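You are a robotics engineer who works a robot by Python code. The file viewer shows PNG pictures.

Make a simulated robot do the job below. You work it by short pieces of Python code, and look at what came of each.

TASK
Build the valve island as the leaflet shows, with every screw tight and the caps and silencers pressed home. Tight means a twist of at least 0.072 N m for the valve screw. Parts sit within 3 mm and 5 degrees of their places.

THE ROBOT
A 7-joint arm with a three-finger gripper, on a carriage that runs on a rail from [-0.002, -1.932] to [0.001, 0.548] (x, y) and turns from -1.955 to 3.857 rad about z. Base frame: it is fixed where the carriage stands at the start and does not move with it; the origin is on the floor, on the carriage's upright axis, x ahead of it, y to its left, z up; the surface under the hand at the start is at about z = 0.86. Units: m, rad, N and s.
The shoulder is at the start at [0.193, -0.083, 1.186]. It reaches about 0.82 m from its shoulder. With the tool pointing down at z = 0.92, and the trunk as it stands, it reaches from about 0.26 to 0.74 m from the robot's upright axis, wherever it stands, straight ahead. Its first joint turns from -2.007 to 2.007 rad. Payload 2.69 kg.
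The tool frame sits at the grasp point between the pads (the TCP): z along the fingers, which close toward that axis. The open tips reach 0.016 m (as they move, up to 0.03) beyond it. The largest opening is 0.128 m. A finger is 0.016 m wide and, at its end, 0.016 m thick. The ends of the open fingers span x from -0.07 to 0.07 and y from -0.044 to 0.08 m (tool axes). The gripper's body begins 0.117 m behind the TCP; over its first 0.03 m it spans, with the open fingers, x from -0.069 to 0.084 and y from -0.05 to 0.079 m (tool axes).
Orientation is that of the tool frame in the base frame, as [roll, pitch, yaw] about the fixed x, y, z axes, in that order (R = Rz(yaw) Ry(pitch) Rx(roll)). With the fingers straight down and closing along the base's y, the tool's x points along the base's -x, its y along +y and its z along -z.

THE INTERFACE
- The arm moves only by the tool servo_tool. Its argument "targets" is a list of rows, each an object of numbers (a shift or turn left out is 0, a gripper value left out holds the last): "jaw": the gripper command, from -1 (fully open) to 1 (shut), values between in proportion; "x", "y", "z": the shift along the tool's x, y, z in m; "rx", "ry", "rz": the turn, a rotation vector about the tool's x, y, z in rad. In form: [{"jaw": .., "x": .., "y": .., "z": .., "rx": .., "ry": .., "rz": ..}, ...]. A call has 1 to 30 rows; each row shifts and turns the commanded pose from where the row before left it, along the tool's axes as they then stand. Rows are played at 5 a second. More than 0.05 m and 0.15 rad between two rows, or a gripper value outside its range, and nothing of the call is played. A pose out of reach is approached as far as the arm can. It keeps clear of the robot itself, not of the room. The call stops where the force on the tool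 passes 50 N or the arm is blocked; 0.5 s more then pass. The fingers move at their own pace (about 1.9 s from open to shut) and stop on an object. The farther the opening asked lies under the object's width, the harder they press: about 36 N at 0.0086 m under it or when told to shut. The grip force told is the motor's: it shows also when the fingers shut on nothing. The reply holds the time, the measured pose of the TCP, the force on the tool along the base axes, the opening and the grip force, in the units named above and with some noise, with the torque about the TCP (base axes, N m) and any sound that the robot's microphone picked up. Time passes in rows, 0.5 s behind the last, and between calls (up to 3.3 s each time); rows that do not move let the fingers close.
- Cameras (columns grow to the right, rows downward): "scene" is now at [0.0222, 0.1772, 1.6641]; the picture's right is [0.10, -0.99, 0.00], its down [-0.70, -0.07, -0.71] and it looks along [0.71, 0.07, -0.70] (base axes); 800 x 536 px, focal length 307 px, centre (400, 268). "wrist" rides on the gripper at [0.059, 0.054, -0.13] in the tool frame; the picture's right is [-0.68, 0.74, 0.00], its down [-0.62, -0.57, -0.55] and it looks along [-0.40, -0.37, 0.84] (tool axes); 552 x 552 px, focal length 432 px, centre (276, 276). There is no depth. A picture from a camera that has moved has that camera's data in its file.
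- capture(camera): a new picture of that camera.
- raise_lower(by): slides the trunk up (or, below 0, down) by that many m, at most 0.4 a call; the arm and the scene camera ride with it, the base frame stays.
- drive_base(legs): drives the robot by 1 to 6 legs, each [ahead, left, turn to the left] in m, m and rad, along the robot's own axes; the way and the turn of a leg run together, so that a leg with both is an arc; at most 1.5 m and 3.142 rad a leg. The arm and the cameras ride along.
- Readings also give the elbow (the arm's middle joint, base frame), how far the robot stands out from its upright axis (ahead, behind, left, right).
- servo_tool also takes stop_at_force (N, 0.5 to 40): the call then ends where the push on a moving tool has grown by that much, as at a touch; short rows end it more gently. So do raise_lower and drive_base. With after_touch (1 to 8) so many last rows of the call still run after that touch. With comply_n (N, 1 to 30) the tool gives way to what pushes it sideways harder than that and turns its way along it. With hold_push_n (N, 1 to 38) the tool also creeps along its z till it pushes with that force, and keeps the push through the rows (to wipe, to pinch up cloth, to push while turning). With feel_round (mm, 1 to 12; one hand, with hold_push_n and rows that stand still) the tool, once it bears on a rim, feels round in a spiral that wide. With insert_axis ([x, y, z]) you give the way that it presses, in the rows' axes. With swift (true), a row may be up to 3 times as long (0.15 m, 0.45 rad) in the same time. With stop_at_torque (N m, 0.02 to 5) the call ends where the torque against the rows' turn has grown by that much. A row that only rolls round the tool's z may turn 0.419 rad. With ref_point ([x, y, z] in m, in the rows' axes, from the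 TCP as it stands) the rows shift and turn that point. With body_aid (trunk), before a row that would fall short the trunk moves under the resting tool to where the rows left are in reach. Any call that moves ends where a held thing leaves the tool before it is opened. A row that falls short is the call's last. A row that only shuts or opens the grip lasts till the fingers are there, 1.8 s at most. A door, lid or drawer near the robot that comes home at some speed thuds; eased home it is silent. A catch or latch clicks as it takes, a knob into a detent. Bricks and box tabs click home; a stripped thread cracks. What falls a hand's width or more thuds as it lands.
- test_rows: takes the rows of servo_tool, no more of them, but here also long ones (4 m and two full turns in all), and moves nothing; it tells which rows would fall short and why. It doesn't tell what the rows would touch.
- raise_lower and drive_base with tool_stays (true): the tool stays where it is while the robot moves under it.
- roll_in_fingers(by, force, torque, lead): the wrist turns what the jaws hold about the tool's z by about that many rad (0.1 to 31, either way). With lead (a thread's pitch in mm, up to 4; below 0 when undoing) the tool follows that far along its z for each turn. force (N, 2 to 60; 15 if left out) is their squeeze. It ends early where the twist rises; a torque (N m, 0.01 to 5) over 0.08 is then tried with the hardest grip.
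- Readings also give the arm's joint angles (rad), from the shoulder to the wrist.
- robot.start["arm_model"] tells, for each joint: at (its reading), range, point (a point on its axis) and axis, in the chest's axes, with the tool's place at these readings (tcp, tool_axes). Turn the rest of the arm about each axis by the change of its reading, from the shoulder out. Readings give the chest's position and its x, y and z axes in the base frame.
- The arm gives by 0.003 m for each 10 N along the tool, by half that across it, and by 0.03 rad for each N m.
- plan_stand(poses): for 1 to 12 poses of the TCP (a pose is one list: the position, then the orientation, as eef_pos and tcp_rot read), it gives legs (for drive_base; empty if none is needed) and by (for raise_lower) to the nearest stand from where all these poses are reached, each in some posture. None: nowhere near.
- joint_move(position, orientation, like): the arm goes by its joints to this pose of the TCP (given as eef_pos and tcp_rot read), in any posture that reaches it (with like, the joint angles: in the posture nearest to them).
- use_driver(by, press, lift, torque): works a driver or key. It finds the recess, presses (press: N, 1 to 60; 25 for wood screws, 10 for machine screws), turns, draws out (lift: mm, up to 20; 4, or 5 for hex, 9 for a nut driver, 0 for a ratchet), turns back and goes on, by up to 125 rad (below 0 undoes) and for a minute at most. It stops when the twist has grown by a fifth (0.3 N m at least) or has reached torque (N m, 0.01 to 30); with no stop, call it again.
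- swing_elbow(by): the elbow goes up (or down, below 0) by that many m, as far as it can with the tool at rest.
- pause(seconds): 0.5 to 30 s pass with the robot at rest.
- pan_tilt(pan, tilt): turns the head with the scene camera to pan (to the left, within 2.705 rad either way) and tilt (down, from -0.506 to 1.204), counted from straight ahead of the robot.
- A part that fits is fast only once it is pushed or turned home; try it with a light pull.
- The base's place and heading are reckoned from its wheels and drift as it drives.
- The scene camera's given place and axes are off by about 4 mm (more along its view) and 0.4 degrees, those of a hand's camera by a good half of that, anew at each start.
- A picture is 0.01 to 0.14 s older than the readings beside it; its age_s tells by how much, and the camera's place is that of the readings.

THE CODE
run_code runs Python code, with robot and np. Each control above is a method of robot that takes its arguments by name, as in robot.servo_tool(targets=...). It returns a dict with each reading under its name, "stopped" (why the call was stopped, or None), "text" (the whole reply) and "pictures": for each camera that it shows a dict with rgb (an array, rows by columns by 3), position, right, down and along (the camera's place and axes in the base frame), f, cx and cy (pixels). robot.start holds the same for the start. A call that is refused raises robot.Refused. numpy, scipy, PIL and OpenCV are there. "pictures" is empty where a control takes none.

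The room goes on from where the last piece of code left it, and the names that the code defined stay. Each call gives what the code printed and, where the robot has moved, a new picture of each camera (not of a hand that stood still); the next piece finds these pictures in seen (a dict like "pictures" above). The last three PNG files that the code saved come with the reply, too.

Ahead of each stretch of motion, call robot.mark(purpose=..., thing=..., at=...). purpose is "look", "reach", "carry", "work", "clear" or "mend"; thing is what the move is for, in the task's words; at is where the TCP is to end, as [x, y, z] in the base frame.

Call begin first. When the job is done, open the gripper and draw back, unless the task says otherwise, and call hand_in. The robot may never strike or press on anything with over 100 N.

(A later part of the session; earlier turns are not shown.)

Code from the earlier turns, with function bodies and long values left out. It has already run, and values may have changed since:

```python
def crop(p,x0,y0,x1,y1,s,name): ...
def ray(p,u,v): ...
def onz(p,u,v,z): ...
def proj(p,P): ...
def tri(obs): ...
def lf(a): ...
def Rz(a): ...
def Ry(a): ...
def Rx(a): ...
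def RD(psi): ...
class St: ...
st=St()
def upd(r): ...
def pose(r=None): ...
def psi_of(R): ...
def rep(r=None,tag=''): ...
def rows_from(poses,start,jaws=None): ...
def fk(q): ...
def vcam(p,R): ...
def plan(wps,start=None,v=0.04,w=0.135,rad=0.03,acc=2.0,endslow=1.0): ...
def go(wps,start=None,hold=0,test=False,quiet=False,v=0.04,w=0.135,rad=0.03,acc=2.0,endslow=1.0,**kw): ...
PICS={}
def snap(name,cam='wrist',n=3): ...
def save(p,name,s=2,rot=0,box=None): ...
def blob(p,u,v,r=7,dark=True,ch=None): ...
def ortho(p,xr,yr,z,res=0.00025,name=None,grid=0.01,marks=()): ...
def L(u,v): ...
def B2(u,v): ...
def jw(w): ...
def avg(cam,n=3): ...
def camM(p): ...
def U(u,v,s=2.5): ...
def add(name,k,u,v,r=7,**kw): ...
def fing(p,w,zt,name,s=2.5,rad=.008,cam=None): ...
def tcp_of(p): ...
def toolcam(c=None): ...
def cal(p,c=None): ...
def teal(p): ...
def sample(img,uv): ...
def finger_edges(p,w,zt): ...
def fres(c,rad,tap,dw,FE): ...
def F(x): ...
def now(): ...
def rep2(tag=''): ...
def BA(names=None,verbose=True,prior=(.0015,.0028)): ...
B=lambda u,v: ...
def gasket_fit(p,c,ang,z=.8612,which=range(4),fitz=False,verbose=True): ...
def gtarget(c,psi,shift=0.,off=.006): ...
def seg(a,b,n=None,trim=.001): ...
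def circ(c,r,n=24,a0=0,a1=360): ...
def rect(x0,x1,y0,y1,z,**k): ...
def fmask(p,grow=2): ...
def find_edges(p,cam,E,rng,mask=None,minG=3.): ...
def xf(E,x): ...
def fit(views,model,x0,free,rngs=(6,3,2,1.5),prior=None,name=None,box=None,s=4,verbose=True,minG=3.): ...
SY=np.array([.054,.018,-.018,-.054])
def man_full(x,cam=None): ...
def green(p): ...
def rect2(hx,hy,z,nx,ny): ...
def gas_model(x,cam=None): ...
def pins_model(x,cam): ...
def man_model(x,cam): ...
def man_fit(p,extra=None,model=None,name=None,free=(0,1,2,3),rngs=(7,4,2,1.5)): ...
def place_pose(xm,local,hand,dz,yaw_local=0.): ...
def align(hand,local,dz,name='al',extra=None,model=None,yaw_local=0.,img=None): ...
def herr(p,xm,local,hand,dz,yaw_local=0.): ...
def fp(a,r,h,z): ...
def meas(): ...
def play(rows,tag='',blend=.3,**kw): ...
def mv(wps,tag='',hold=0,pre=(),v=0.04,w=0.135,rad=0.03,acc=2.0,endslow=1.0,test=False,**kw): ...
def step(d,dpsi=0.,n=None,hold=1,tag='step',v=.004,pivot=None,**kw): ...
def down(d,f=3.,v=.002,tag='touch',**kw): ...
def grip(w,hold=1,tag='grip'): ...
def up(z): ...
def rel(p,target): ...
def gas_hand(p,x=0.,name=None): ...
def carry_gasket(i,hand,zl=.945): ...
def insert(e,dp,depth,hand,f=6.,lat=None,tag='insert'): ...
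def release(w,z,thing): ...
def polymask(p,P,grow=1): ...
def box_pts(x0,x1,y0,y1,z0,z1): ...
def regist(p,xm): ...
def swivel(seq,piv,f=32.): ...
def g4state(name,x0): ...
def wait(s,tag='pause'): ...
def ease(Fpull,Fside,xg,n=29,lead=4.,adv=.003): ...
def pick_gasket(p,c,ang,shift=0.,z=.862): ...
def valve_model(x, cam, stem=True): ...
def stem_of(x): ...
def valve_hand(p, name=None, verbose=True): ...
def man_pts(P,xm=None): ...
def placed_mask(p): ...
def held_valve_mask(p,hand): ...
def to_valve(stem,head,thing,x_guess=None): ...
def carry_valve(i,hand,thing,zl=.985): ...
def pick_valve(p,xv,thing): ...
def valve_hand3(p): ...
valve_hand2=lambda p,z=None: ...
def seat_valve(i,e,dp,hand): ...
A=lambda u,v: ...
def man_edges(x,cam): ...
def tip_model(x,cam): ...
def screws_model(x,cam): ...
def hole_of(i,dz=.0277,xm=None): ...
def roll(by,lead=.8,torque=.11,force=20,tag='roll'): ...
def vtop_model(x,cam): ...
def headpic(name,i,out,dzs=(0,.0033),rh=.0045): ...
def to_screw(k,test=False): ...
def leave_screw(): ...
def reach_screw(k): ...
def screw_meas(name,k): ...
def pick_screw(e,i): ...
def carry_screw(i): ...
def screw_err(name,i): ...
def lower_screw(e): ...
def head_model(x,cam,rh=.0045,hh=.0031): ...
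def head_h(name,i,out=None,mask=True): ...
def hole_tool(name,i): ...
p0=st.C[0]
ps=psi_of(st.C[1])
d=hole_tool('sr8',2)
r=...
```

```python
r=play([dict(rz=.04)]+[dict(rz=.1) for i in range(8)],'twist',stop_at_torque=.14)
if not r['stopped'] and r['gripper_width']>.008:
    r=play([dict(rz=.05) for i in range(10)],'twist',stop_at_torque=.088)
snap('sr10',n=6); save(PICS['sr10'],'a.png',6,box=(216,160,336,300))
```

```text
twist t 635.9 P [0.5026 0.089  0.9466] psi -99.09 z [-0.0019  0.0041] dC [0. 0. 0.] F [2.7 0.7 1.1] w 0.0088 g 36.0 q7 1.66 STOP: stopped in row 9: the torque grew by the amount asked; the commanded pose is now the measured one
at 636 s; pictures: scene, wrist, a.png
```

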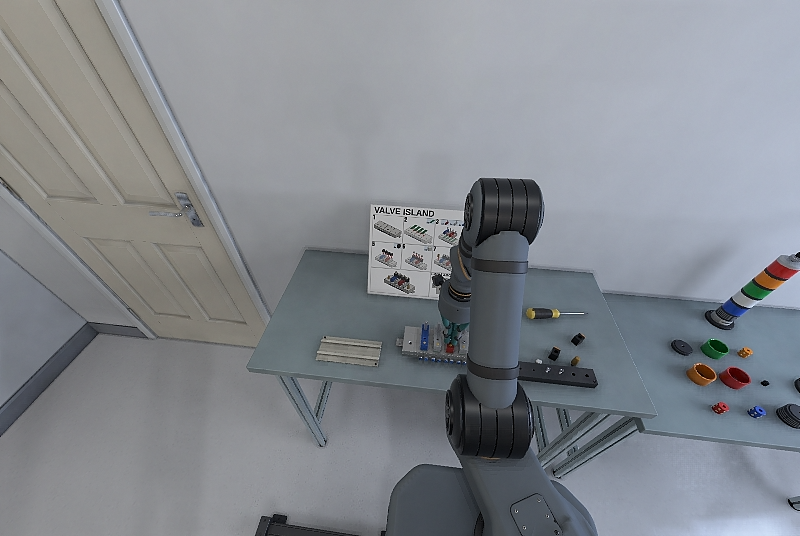

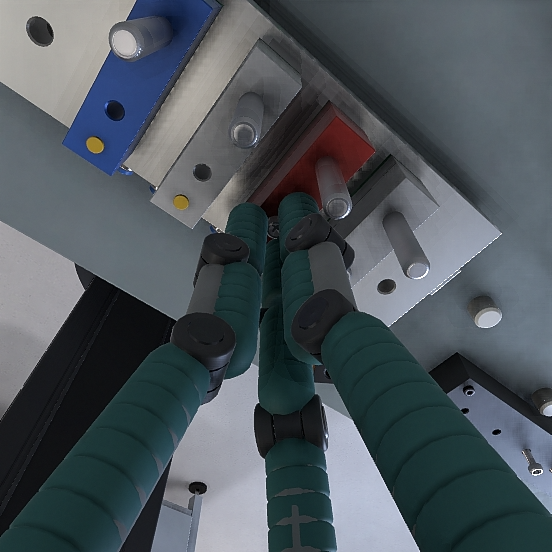

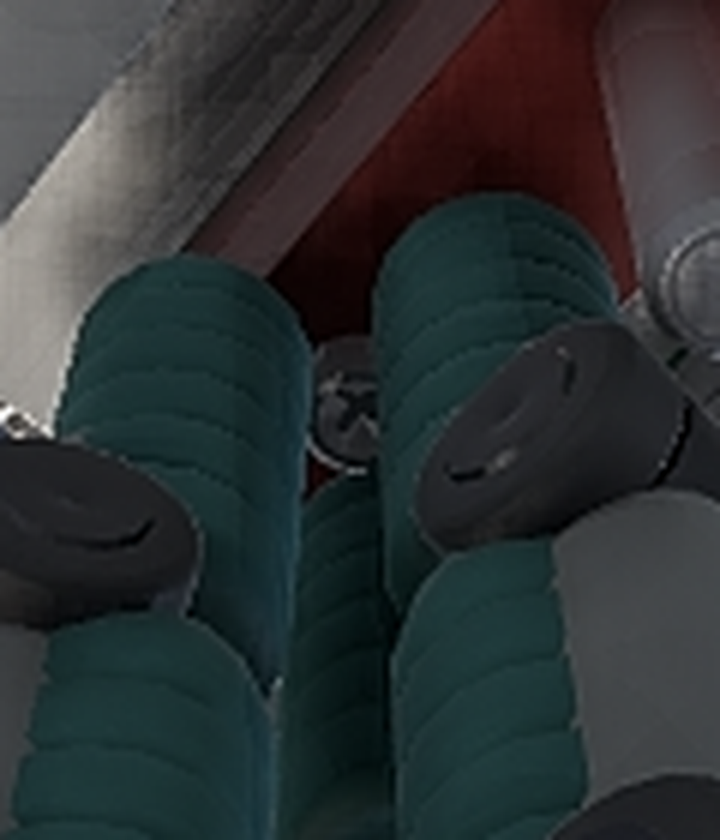

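```python
def leave_screw():
    robot.mark(purpose='clear',thing='screw',at=list(up(.99)))
    return mv([(up(.989),st.C[1])],pre=[dict(jaw=jw(.0125),z=-.001)],acc=1.5,endslow=.3,tag='release')
leave_screw(); head_h(snap('sr11',n=4) and 'sr11',2,'a.png',mask=False)
r=reach_screw(2); print(r['joint angles'])
e=screw_meas('sc3',2)
```

```text
release t 637.8 P [0.5033 0.0901 0.9899] psi -99.13 z [-0.003   0.0045] dC [ 0.5  0.8 -0. ] F [ 0.9 -0.9  0.3] w 0.0124 g 0.0 q7 1.623  
fit [514.65 106.85 890.27  -4.1    0.     0.    42.   115.     2.63  12.    36.   -15.2   94.     4.5   27.     8.5    1.97   1.26] sd [0.04 0.04 0.08 0.51] n 120 med 0.19
sr11 2 gap 0.07 mm side 0.19 d [0.0631 0.0498 0.2025]
hover t 642.2 P [ 0.46   -0.1739  0.9445] psi 42.40 z [0.0016 0.0024] dC [ 0.9  0.5 -0.4] F [ 0.   0.4 -0.4] w 0.0224 g 0.1 q7 -1.241  
[0.471, -0.068, 0.525, 2.299, -0.08, 0.368, -1.241]
fit [ 460.36 -105.25  899.81   35.      4.51    4.32    3.    883.13   -0.08] sd [0.04 0.03] n 103 med 0.17
screw [ 0.4602 -0.1752  0.8998] tcp [ 0.4597 -0.1741  0.9452] e [  0.5382  -1.1753 -45.4084]
at 642 s; pictures: scene, wrist, a.png, b.png
```

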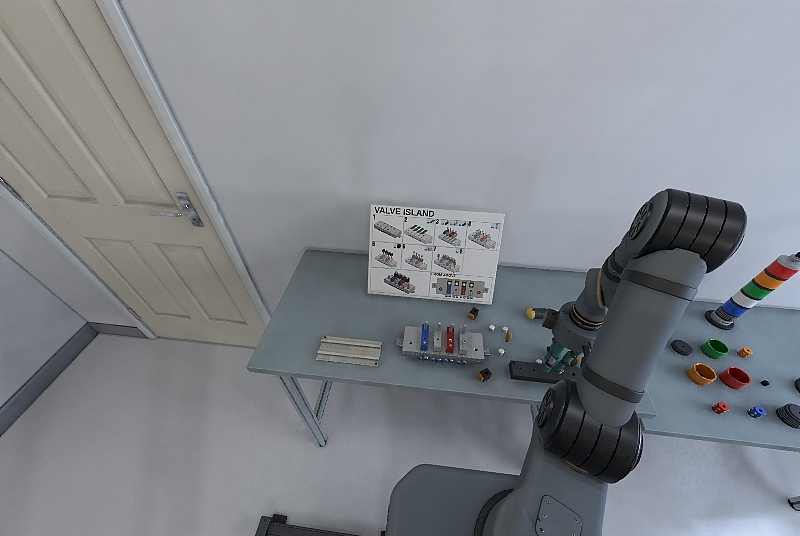

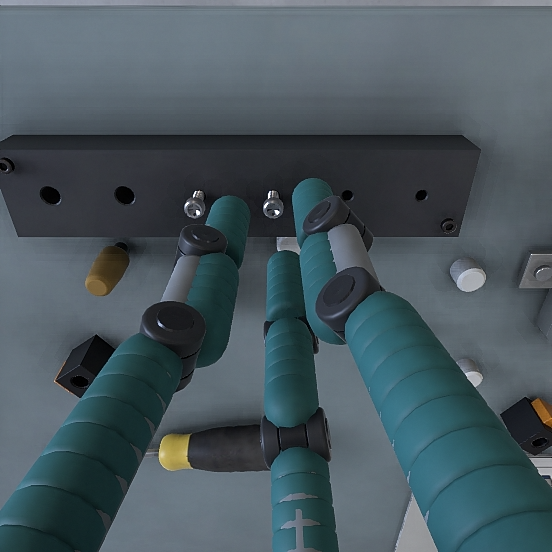

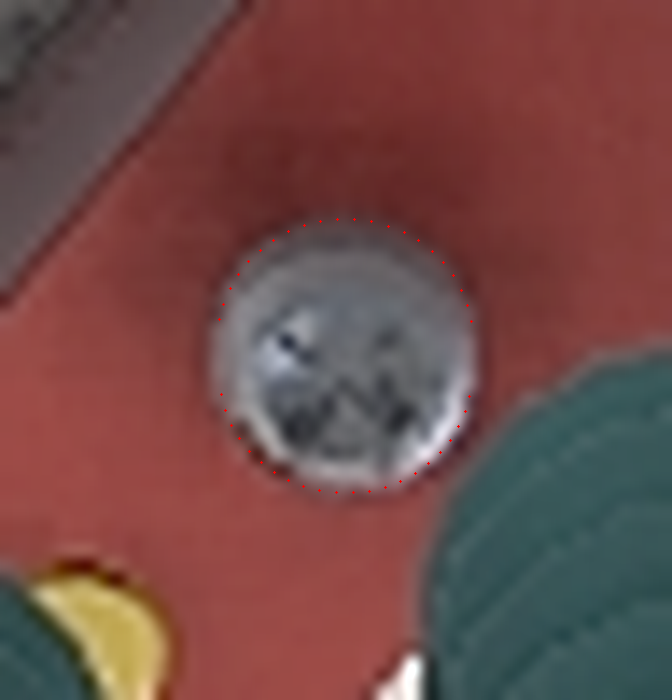

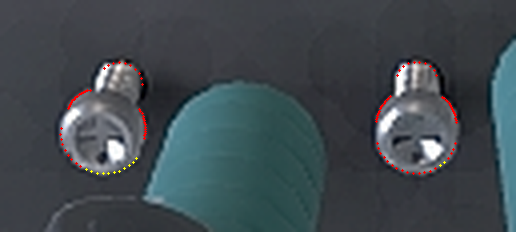

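```python
r=pick_screw(e,1)
if .008<r['gripper_width']<.0095:
    r=carry_screw(1); e=screw_err('sh2',1)
```

```text
down t 643.6 P [ 0.46   -0.1751  0.925 ] psi 42.61 z [-0.0044  0.0021] dC [0.2 0.3 0.6] F [-0.4 -0.1 -0.1] w 0.0224 g 0.1 q7 -1.22  
grip t 644.7 P [ 0.4598 -0.1752  0.925 ] psi 42.61 z [-0.0042  0.002 ] dC [0.  0.1 0.4] F [ 0.18 -0.08 -0.06] w 0.0093 g 36.1 q7 -1.22  
carry t 647.7 P [0.5031 0.1244 0.9865] psi 42.58 z [-0.0031 -0.0011] dC [-0.4 -0.4 -0.4] F [ 1.2 -0.5  0.3] w 0.0093 g 35.8 q7 -0.569  
fit [514.82 107.83 890.42  -3.31   0.     0.    42.   115.     2.63  12.    36.   -15.2   94.     4.5   27.     8.5    1.97   1.26] sd [0.04 0.03 0.06 0.51] n 184 med 0.16
hole [0.5029 0.1259 0.9181] by button [0.5032 0.1256 0.9181] tip [0.5025 0.1239 0.9245]
e [ 0.5381  1.8211 -6.3499]
at 648 s; pictures: scene, wrist, a.png
```

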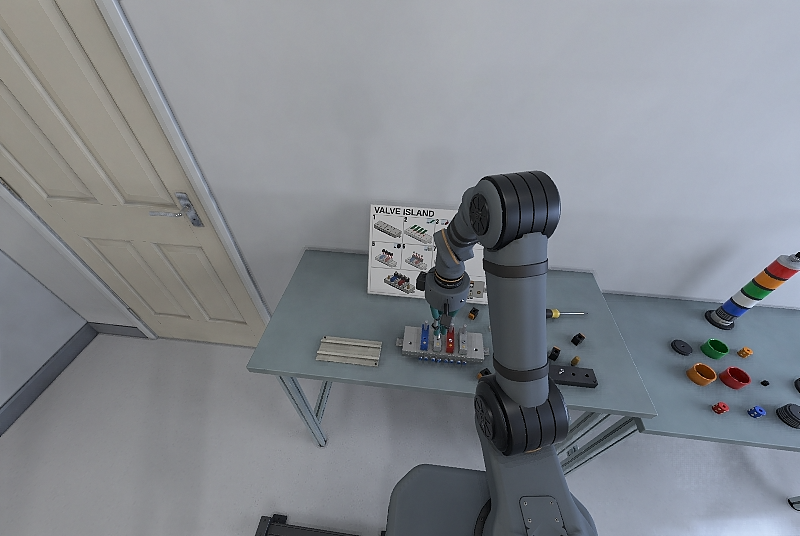

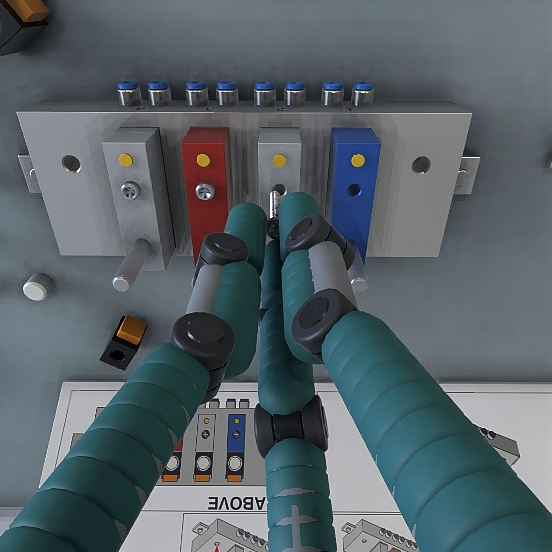

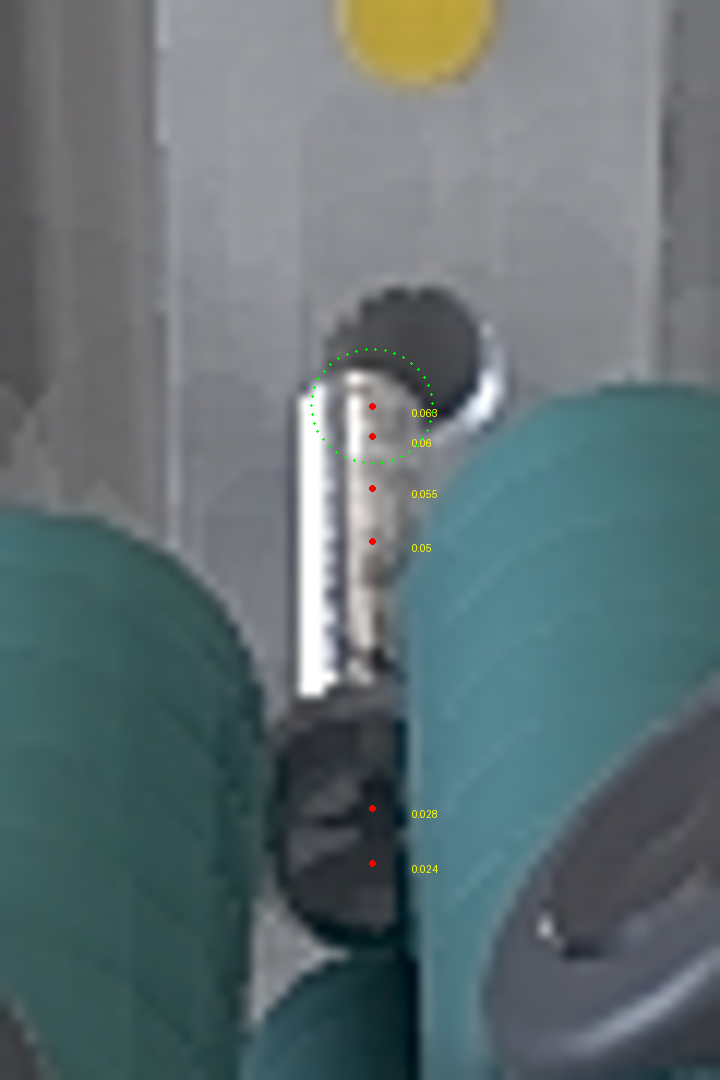

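```python
r=lower_screw([-.0001,.0017]); 
snap('si2b'); d=hole_tool('si2b',1); save(PICS['si2b'],'a.png',6,box=(216,160,336,300))
```

```text
insert t 651.1 P [0.5034 0.1258 0.9488] psi 42.60 z [-0.002  -0.0008] dC [ 0.  -0.6 -0. ] F [ 0.4 -2.5  1. ] w 0.0093 g 36.3 q7 -0.522 STOP: stopped in row 14: the force on the tool changed by as much as was asked; the commanded pose now lies on the row's line, as far along as the tool got 
fit [514.5  108.23 888.73  -2.72   0.     0.    42.   115.     2.63  12.    36.   -15.2   94.     4.5   27.     8.5    1.97   1.26] sd [0.04 0.03 0.05 0.48] n 159 med 0.17
si2b hole in tool [0.0001 0.0005 0.0325]
at 651 s; pictures: scene, wrist, a.png
```

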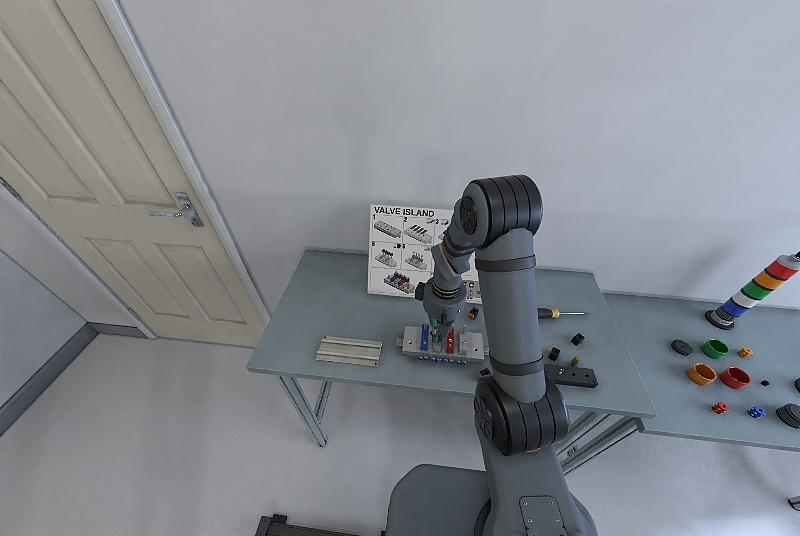

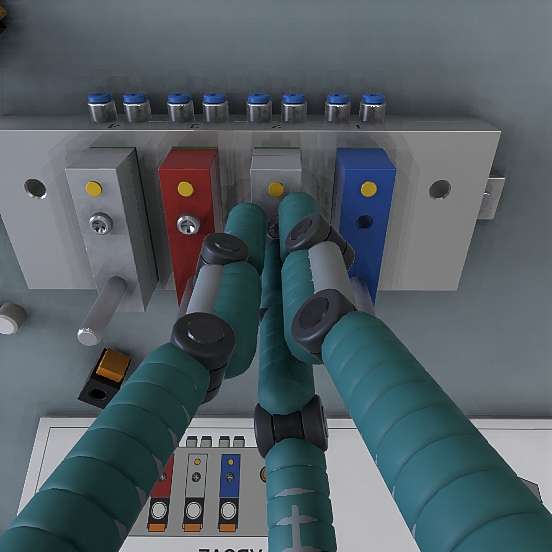

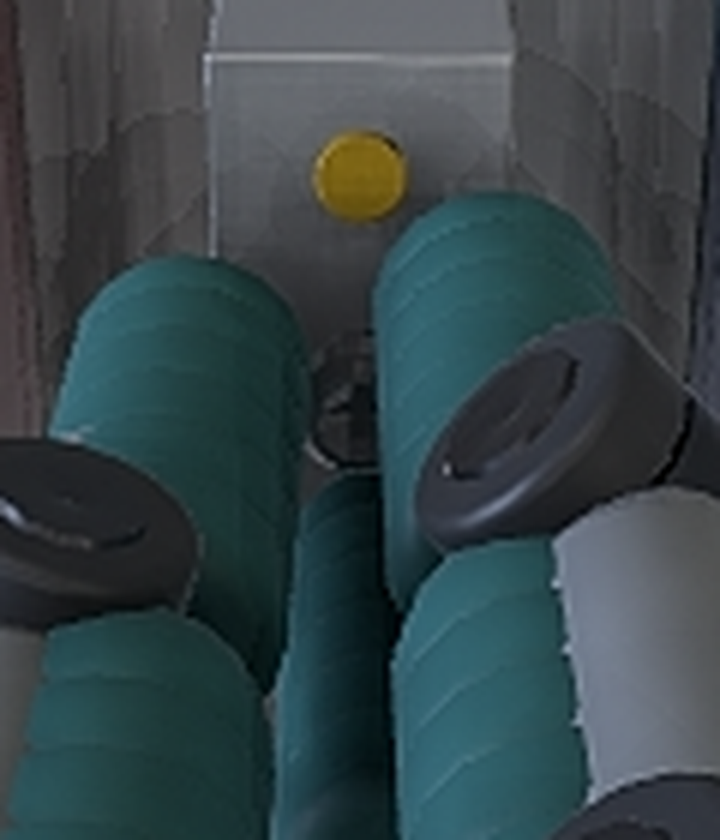

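```python
robot.mark(purpose='work',thing='screw',at=[0.5034,0.1258,0.9465])
r=roll(22,lead=.45,torque=.12)
snap('sr12','wrist',8); d=hole_tool('sr12',1); head_h('sr12',1,'a.png',mask=False); head_h('sr12',2)
```

```text
roll t 714.2 P [0.5032 0.1255 0.9473] psi -138.6 z [0.0014 0.0112] F [-0.5, 0.4, 0.1] w 0.0144 q7 2.361
   ['mean force: [-0.17, 0.08, 0.3]', 'fingers rolled: 21.991', 'strokes: 8']
fit [515.45 106.94 889.88  -2.63   0.     0.    42.   115.     2.63  12.    36.   -15.2   94.     4.5   27.     8.5    1.97   1.26] sd [0.04 0.08 0.15 0.49] n 123 med 0.21
sr12 hole in tool [-0.0002  0.0006  0.0296]
fit [515.45 106.94 889.88  -2.63   0.     0.    42.   115.     2.63  12.    36.   -15.2   94.     4.5   27.     8.5    1.97   1.26] sd [0.04 0.08 0.15 0.49] n 123 med 0.21
sr12 1 gap 0.78 mm side 0.45 d [ 0.0794 -0.0027  0.1597]
fit [515.45 106.94 889.88  -2.63   0.     0.    42.   115.     2.63  12.    36.   -15.2   94.     4.5   27.     8.5    1.97   1.26] sd [0.04 0.08 0.15 0.49] n 123 med 0.21
sr12 2 gap -0.21 mm side 0.33 d [0.0795 0.0333 0.1597]
at 714 s; pictures: scene, wrist, a.png
```

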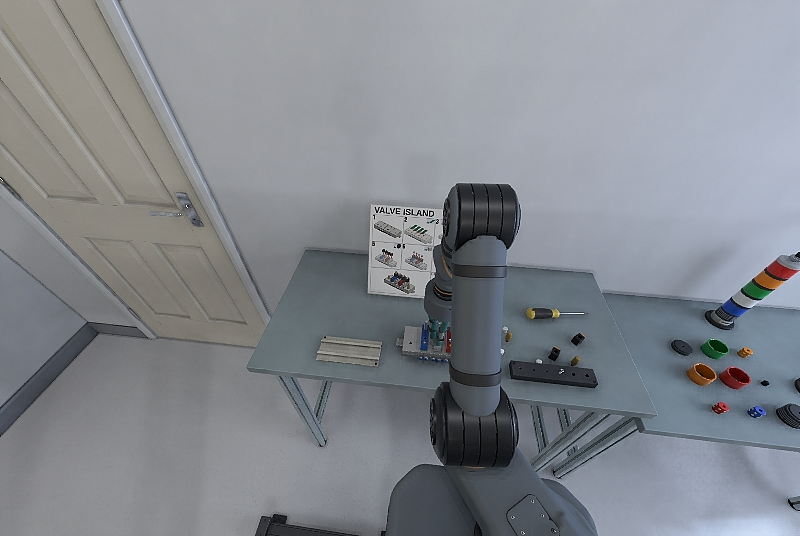

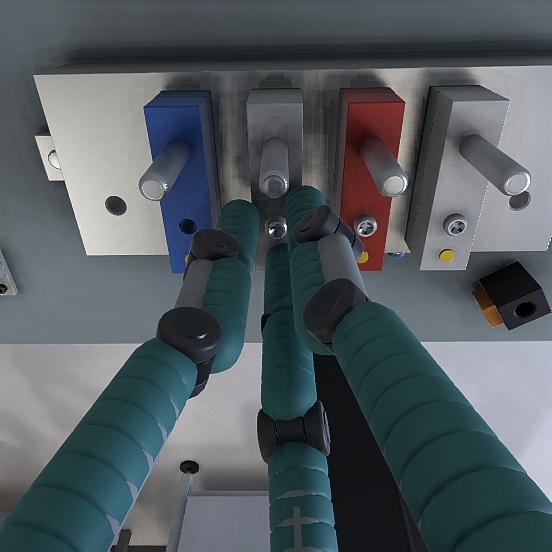

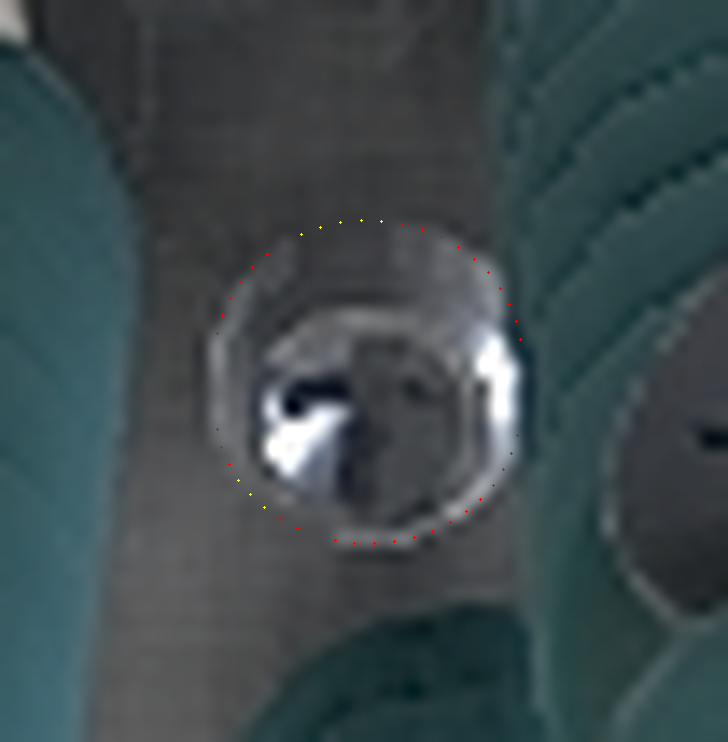

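```python
def wind_back(d,back=4.9,zt=.0297):
    # d: hole (valve top) minus TCP, base axes
    p0,R0=st.C; ps=psi_of(R0)
    rows=rows_from([(p0+[d[0]*.7,d[1]*.7,.001],RD(ps+6))],st.C)
    a=back-np.radians(12); n=int(np.ceil(a/.4))+1; wts=np.ones(n); wts[0]=wts[-1]=.5; wts*=a/wts.sum()
    rows+=[dict(rz=-float(w_)) for w_ in wts]
    rows+=[dict(rz=-float(np.radians(6)),z=float(.001-d[2]-zt)),dict(x=0.)]
    return play(rows,'back')
def tighten(total=4.9,T=.11):
    r=play([dict(jaw=1.),dict(x=0.)],'grip')
    if r['gripper_width']<.008: return r
    a=[.06,.14]+[.2]*10; a+=[.15]*int((total-sum(a))/.15)
    return play([dict(rz=w_) for w_ in a],'twist',stop_at_torque=T)
r=wind_back(d); snap('sr13',n=4); save(PICS['sr13'],'a.png',6,box=(216,160,336,300)); d2=hole_tool('sr13',1)
```

```text
back t 717.7 P [0.5035 0.1245 0.9474] psi 142.13 z [ 0.0011 -0.0036] dC [ 0.  -0.6 -0. ] F [ 0.   0.2 -0.5] w 0.0144 g 0.1 q7 -2.166  
fit [516.43 224.32 890.02  -0.8    0.     0.    42.   115.     2.63  12.    36.   -15.2   94.     4.5   27.     8.5    1.97   1.26] sd [0.15 0.87 0.49 1.5 ] n 22 med 0.30
sr13 hole in tool [-0.0725 -0.094   0.0293]
at 718 s; pictures: scene, wrist, a.png
```

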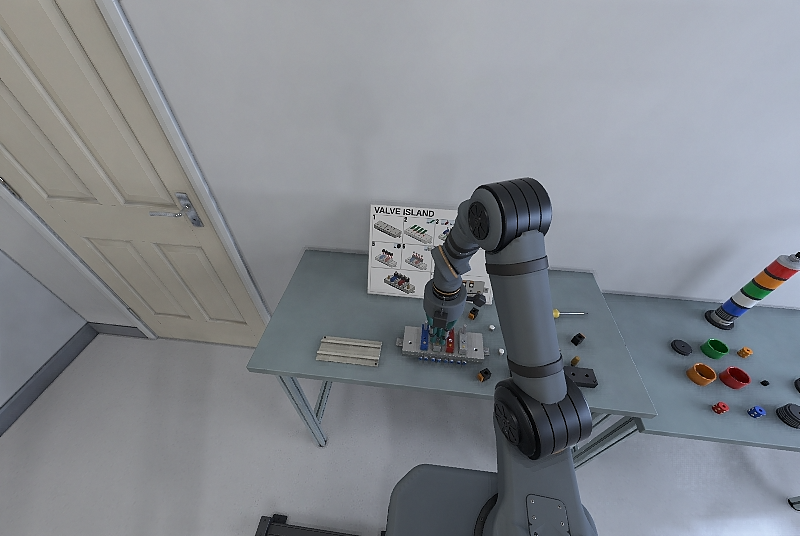

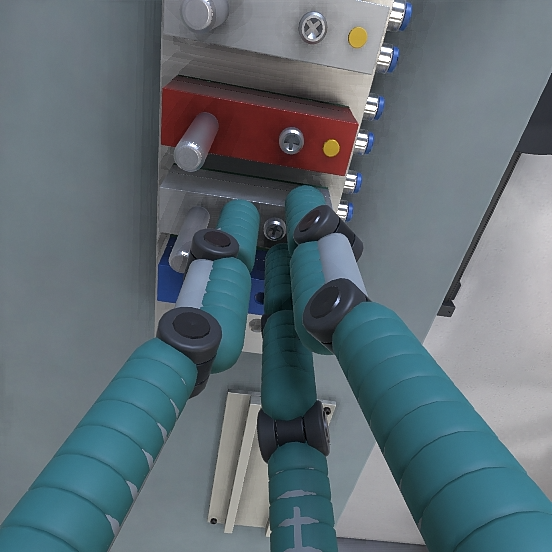

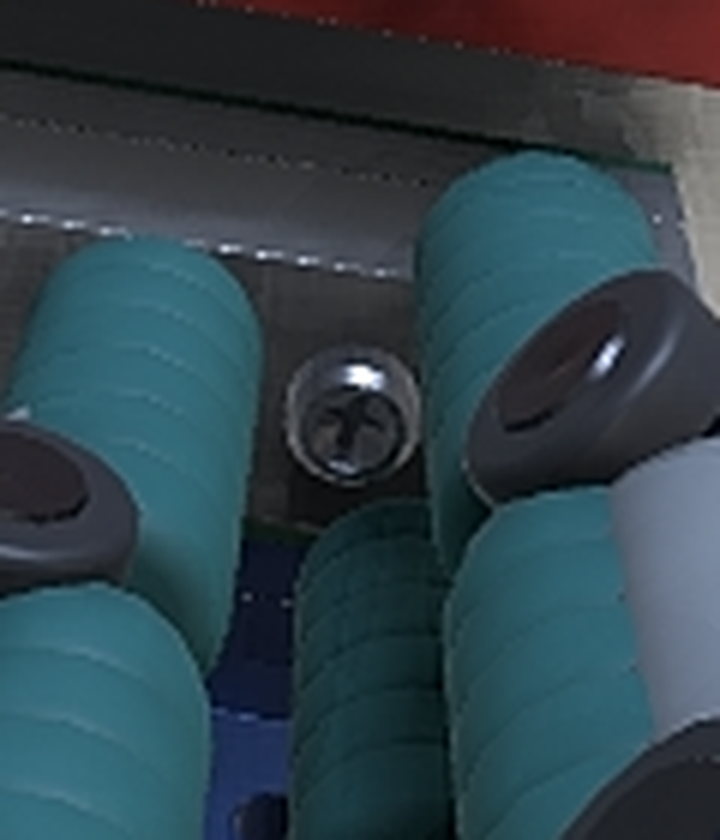

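```python
r=tighten(4.9,.11); print(r['text'])
snap('sr14',n=6); save(PICS['sr14'],'a.png',6,box=(216,160,336,300))
```

```text
grip t 718.9 P [0.5039 0.1251 0.9474] psi 142.13 z [ 0.0016 -0.0027] dC [ 0.3  0.  -0. ] F [0.53 0.88 0.11] w 0.0083 g 35.2 q7 -2.168  
twist t 727.1 P [0.5032 0.1263 0.9469] psi -113.18 z [ 0.0008 -0.0009] dC [0. 0. 0.] F [-0.4  0.3  0.1] w 0.0087 g 35.7 q7 1.991 STOP: stopped in row 29: the torque grew by the amount asked; the commanded pose is now the measured one 
clock: 727.1
eef_pos: [0.5034, 0.126, 0.947]
tcp_rot: [3.141, 0.002, 1.166]
wrist_force: [-0.4, 0.3, 0.1]
torque: [-0.01, 0.01, 0.07]
gripper_width: 0.0087
grasp_force: 35.7
joint angles: [-0.527, 0.4, 0.574, 2.159, -0.122, 0.473, 1.991]
elbow: [0.3813, 0.1064, 1.4281]
joints allow a turn about the tool's z of: [1.222, -5.236]
trunk travel left (down, up): [-0.821, 0.169]
robot x, y, heading: [0.0005, -0.0002, 0.005]
stands out: [0.602, 0.218, 0.756, 2.146]
chest position: [-0.001, 0.0032, 1.2032]
chest axes: [[1.0, 0.0076, -0.0001], [-0.0076, 1.0, -0.0002], [0.0001, 0.0002, 1.0]]
head pan, tilt: [0.103, 0.777]
stopped in row 29: the torque grew by the amount asked; the commanded pose is now the measured one
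at 727 s; pictures: scene, wrist, a.png
```

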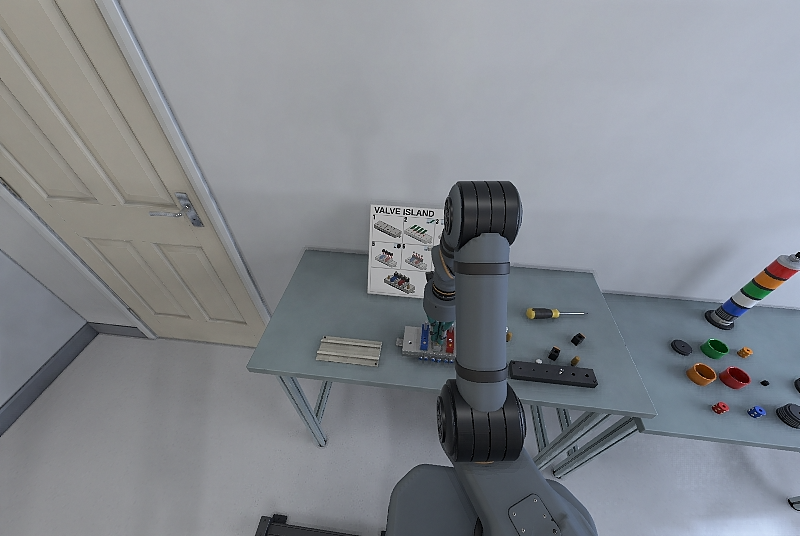

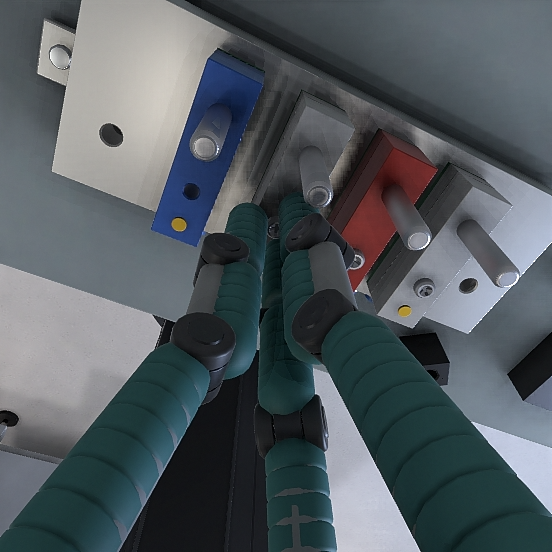

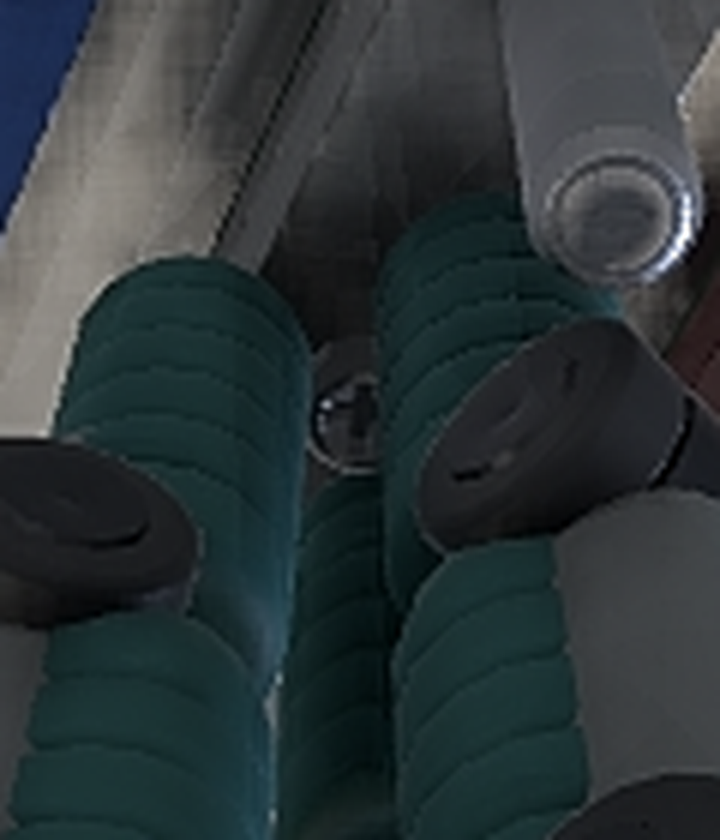

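```python
def reg(n):
    p=PICS[n]; xm=man_fit(p,placed_mask(p)); return (p,regist(p,xm),fmask(p))
VW=[reg(n) for n in('si2b','sh2','sr12','sr14')]
def head2(x,cam):
    c=np.array(x[:3]); d=cam['position'][:2]-c[:2]; az=np.degrees(np.arctan2(d[1],d[0]))
    return np.vstack([circ(c,x[3],22,az-80,az+80),circ(c+[0,0,x[4]],x[3]*.98,22,az+100,az+260)])
for i,nm in((3,'a.png'),(2,'b.png')):
    x=fit(VW,head2,[*hole_of(i),.0045,.0031],(0,1,2),rngs=(3,2,1.5),name=nm,s=8)
    b=fit(VW,lambda x,cam: circ(x[:3],.00294,30),man_pts([[-.027,SY[i],.0287]])[0],(0,1,2),rngs=(3,2,1.5))
```

```text
fit [514.5  108.23 888.73  -2.72   0.     0.    42.   115.     2.63  12.    36.   -15.2   94.     4.5   27.     8.5    1.97   1.26] sd [0.04 0.03 0.05 0.48] n 159 med 0.17
fit [514.82 107.83 890.42  -3.31   0.     0.    42.   115.     2.63  12.    36.   -15.2   94.     4.5   27.     8.5    1.97   1.26] sd [0.04 0.03 0.06 0.51] n 184 med 0.16
fit [515.45 106.94 889.88  -2.63   0.     0.    42.   115.     2.63  12.    36.   -15.2   94.     4.5   27.     8.5    1.97   1.26] sd [0.04 0.08 0.15 0.49] n 123 med 0.21
fit [515.21 108.27 889.89  -4.19   0.     0.    42.   115.     2.63  12.    36.   -15.2   94.     4.5   27.     8.5    1.97   1.26] sd [0.05 0.03 0.06 0.68] n 143 med 0.26
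fit [503.32  53.14 917.63   4.5    3.1 ] sd [0.04 0.06 0.09] n 170 med 0.55
fit [488.44  53.39 918.66] sd [0.05 0.06 0.1 ] n 120 med 0.40
fit [503.66  88.8  917.5    4.5    3.1 ] sd [0.05 0.06 0.12] n 126 med 0.45
fit [487.58  89.68 921.91] sd [0.27 0.15 0.73] n 60 med 0.08
at 727 s; pictures: a.png, b.png
```

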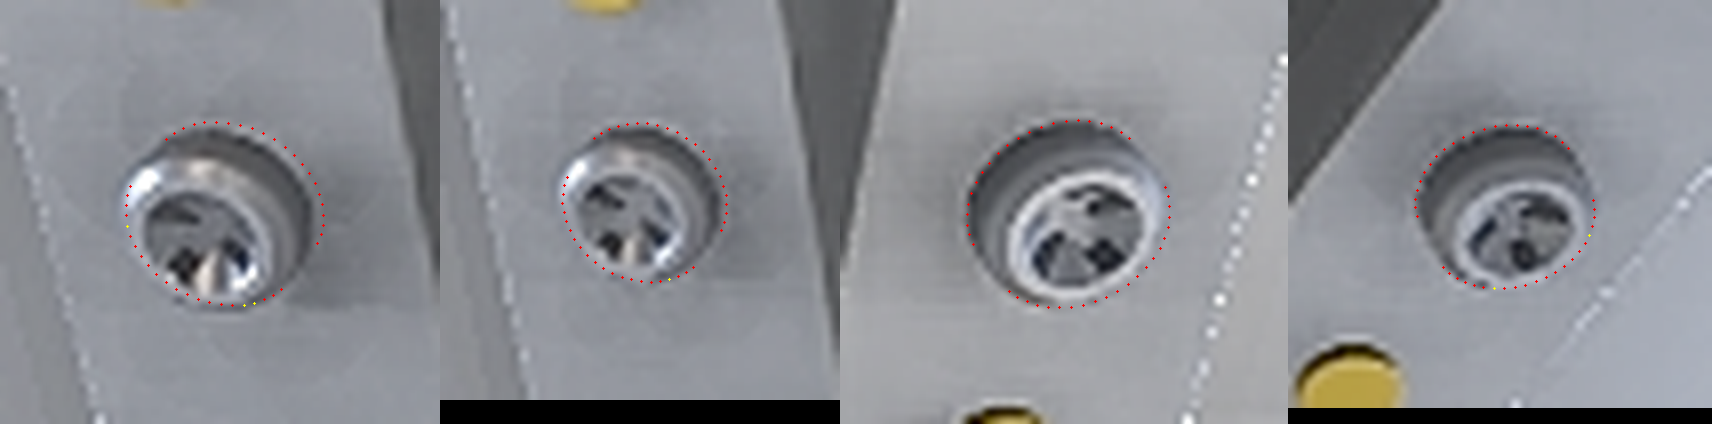

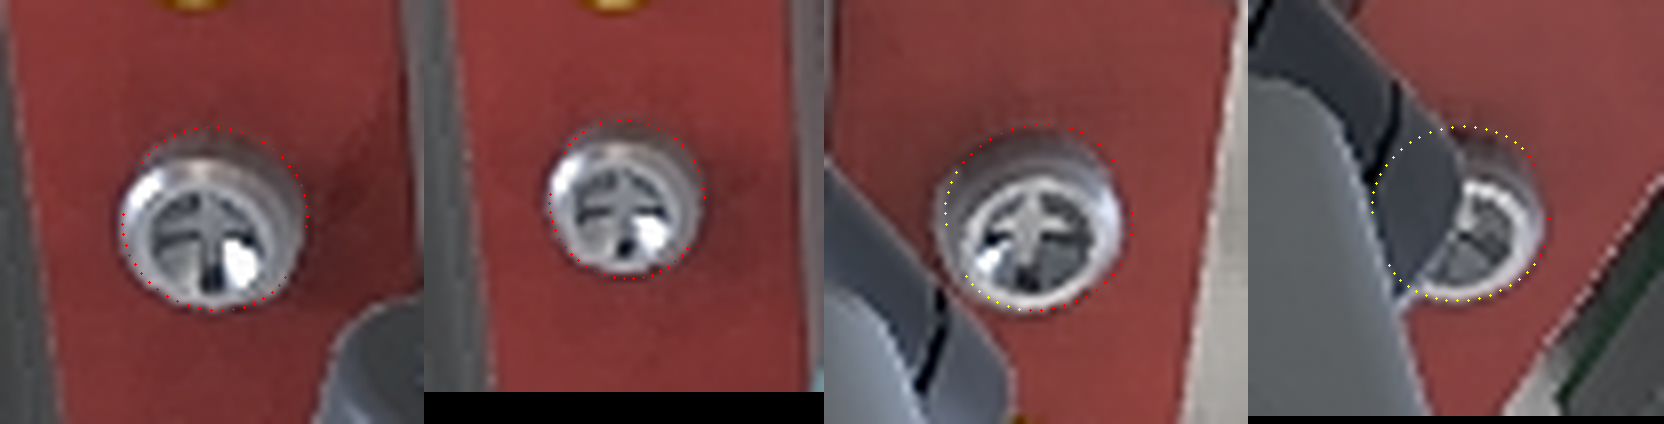

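```python
leave_screw()
r=reach_screw(3); print(r['joint angles'])
e=screw_meas('sc4',3)
```

```text
release t 728.4 P [0.503  0.1255 0.9897] psi -113.22 z [ 0.004  -0.0004] dC [-0.1 -0.6 -0.2] F [-1.2 -0.5 -0.6] w 0.0124 g 0.0 q7 1.953  
hover t 733.2 P [ 0.4598 -0.2106  0.9449] psi 42.57 z [0.0043 0.0028] dC [ 0.7 -0.7 -0.1] F [-0.6 -0.5 -0.4] w 0.0213 g 0.1 q7 -1.328  
[0.557, -0.084, 0.55, 2.227, -0.093, 0.419, -1.328]
fit [ 461.04 -105.56  899.81   35.      4.51    4.32    3.    883.13   -0.08] sd [0.05 0.05] n 53 med 0.13
screw [ 0.4608 -0.2106  0.8998] tcp [ 0.4603 -0.2114  0.9448] e [  0.4544   0.843  -44.9474]
at 733 s; pictures: scene, wrist, b.png
```

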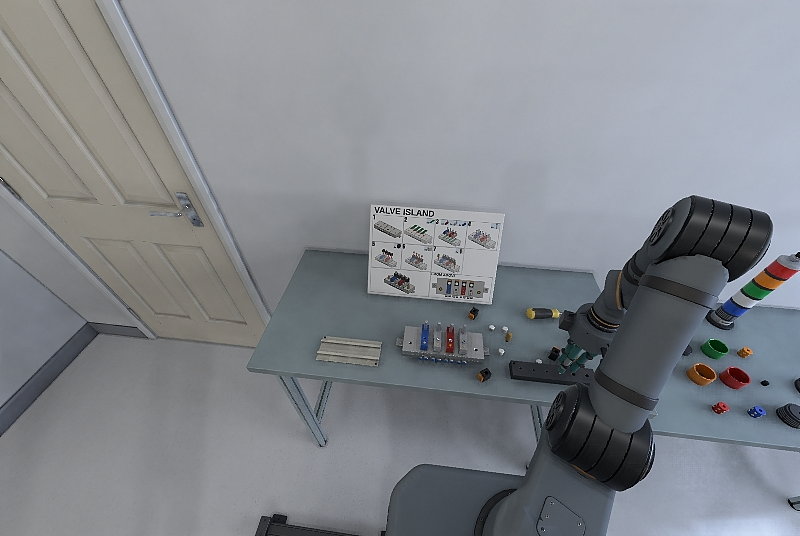

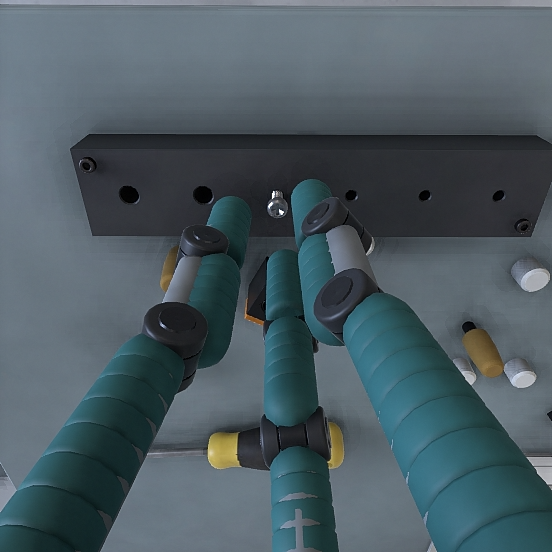

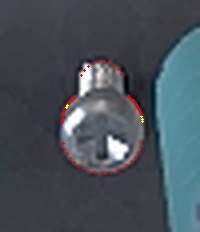

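```python
r=pick_screw(e,0)
if .008<r['gripper_width']<.0097:
    r=carry_screw(0); e=screw_err('sh1',0)
```

```text
down t 734.2 P [ 0.459 -0.209  0.925] psi 42.50 z [-0.0065  0.0031] dC [-0.4  0.   0.2] F [ 0.3 -0.1 -0.6] w 0.0213 g 0.1 q7 -1.292  
grip t 735.4 P [ 0.4592 -0.209   0.9251] psi 42.50 z [-0.0062  0.0029] dC [-0.1  0.   0.2] F [0.19 0.06 0.1 ] w 0.0086 g 35.8 q7 -1.292  
carry t 738.9 P [0.5031 0.1606 0.9861] psi 42.46 z [-0.0018 -0.0003] dC [-0.4 -0.3 -0.6] F [ 1.1 -1.2 -0.5] w 0.0086 g 35.6 q7 -0.489  
fit [515.21 107.06 889.83  -2.59   0.     0.    42.   115.     2.63  12.    36.   -15.2   94.     4.5   27.     8.5    1.97   1.26] sd [0.05 0.05 0.15 0.49] n 115 med 0.09
hole [0.5033 0.1611 0.9175] by button [0.5036 0.1613 0.9175] tip [0.5028 0.1608 0.9233]
e [ 0.6623  0.4141 -5.7222]
at 739 s; pictures: scene, wrist, a.png
```

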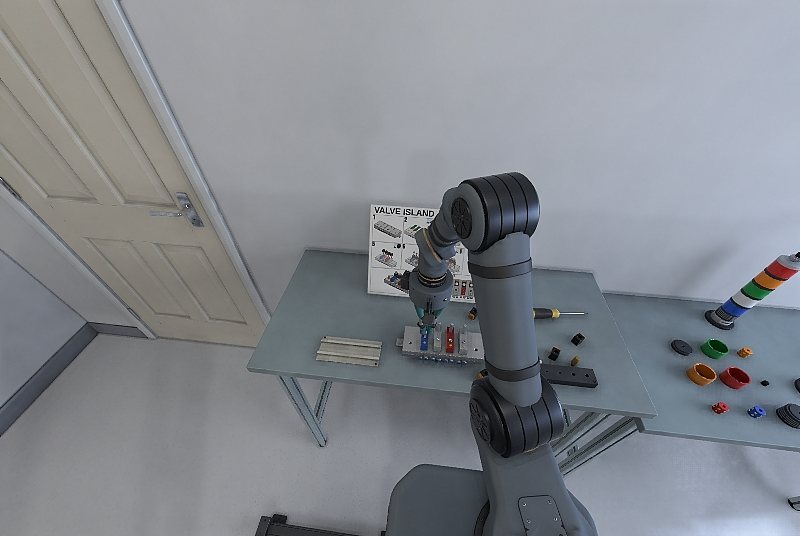

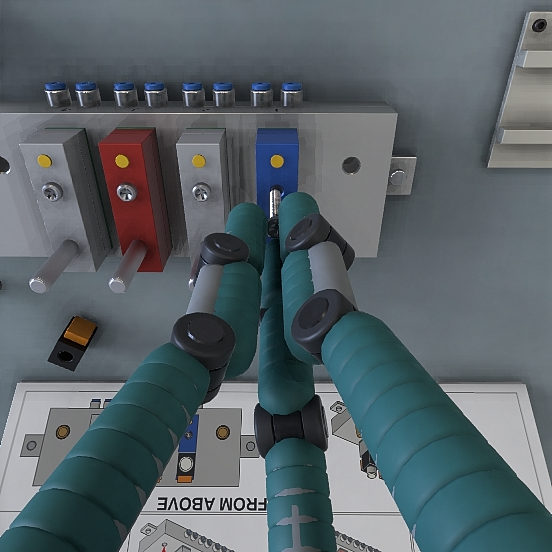

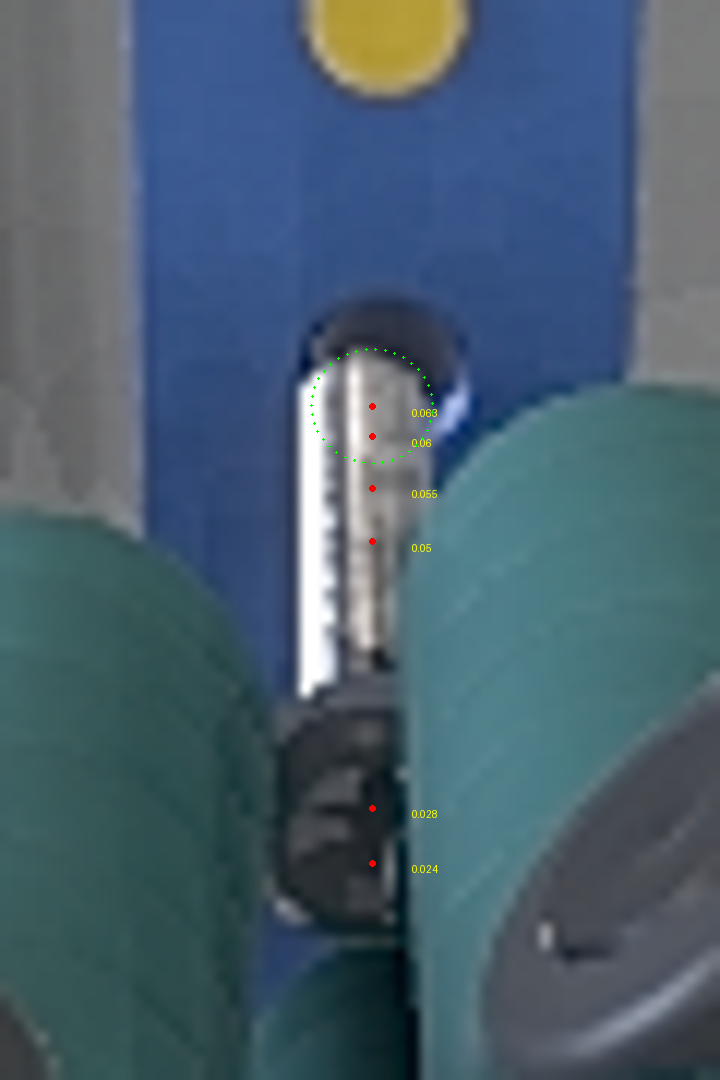

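```python
r=lower_screw([.0005,.0002]); 
snap('si1b'); d=hole_tool('si1b',0)
if r['stopped'] and .031<-d[2]<.0345 and np.hypot(*d[:2])<.0015:
    robot.mark(purpose='work',thing='screw',at=[0.5034,0.161,0.9465])
    r=roll(22,lead=.45,torque=.12)
    snap('sr15','wrist',8); d=hole_tool('sr15',0); head_h('sr15',0,'a.png',mask=False); head_h('sr15',1); head_h('sr15',2)
```

```text
insert t 742.2 P [0.5043 0.1608 0.9499] psi 42.49 z [-0.0018  0.0012] dC [ 0.3 -0.3  0. ] F [-0.1  0.   0.3] w 0.0086 g 35.8 q7 -0.454 STOP: stopped in row 14: the force on the tool changed by as much as was asked; the commanded pose now lies on the row's line, as far along as the tool got 
fit [516.38 106.54 889.34  -2.25   0.     0.    42.   115.     2.63  12.    36.   -15.2   94.     4.5   27.     8.5    1.97   1.26] sd [0.16 0.19 0.59 0.59] n 99 med 0.10
si1b hole in tool [-0.0001  0.0005  0.0333]
roll t 807.3 P [0.5024 0.1612 0.9469] psi -138.5 z [-0.0023  0.0001] F [-0.2, -0.3, 0.4] w 0.015 q7 2.473
   ['mean force: [-0.09, 0.15, -0.16]', 'fingers rolled: 21.991', 'strokes: 8']
fit [514.68 105.72 889.72  -3.23   0.     0.    42.   115.     2.63  12.    36.   -15.2   94.     4.5   27.     8.5    1.97   1.26] sd [0.06 0.09 0.27 0.59] n 94 med 0.16
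sr15 hole in tool [-0.0001  0.0006  0.0294]
fit [514.68 105.72 889.72  -3.23   0.     0.    42.   115.     2.63  12.    36.   -15.2   94.     4.5   27.     8.5    1.97   1.26] sd [0.06 0.09 0.27 0.59] n 94 med 0.16
sr15 0 gap 0.45 mm side 0.42 d [ 0.0798 -0.0011  0.1593]
fit [514.68 105.72 889.72  -3.23   0.     0.    42.   115.     2.63  12.    36.   -15.2   94.     4.5   27.     8.5    1.97   1.26] sd [0.06 0.09 0.27 0.59] n 94 med 0.16
sr15 1 gap -0.61 mm side 0.57 d [0.08   0.0349 0.1593]
fit [514.68 105.72 889.72  -3.23   0.     0.    42.   115.     2.63  12.    36.   -15.2   94.     4.5   27.     8.5    1.97   1.26] sd [0.06 0.09 0.27 0.59] n 94 med 0.16
sr15 2 gap -0.16 mm side 0.17 d [0.0801 0.0709 0.1593]
at 807 s; pictures: scene, wrist, a.png
```

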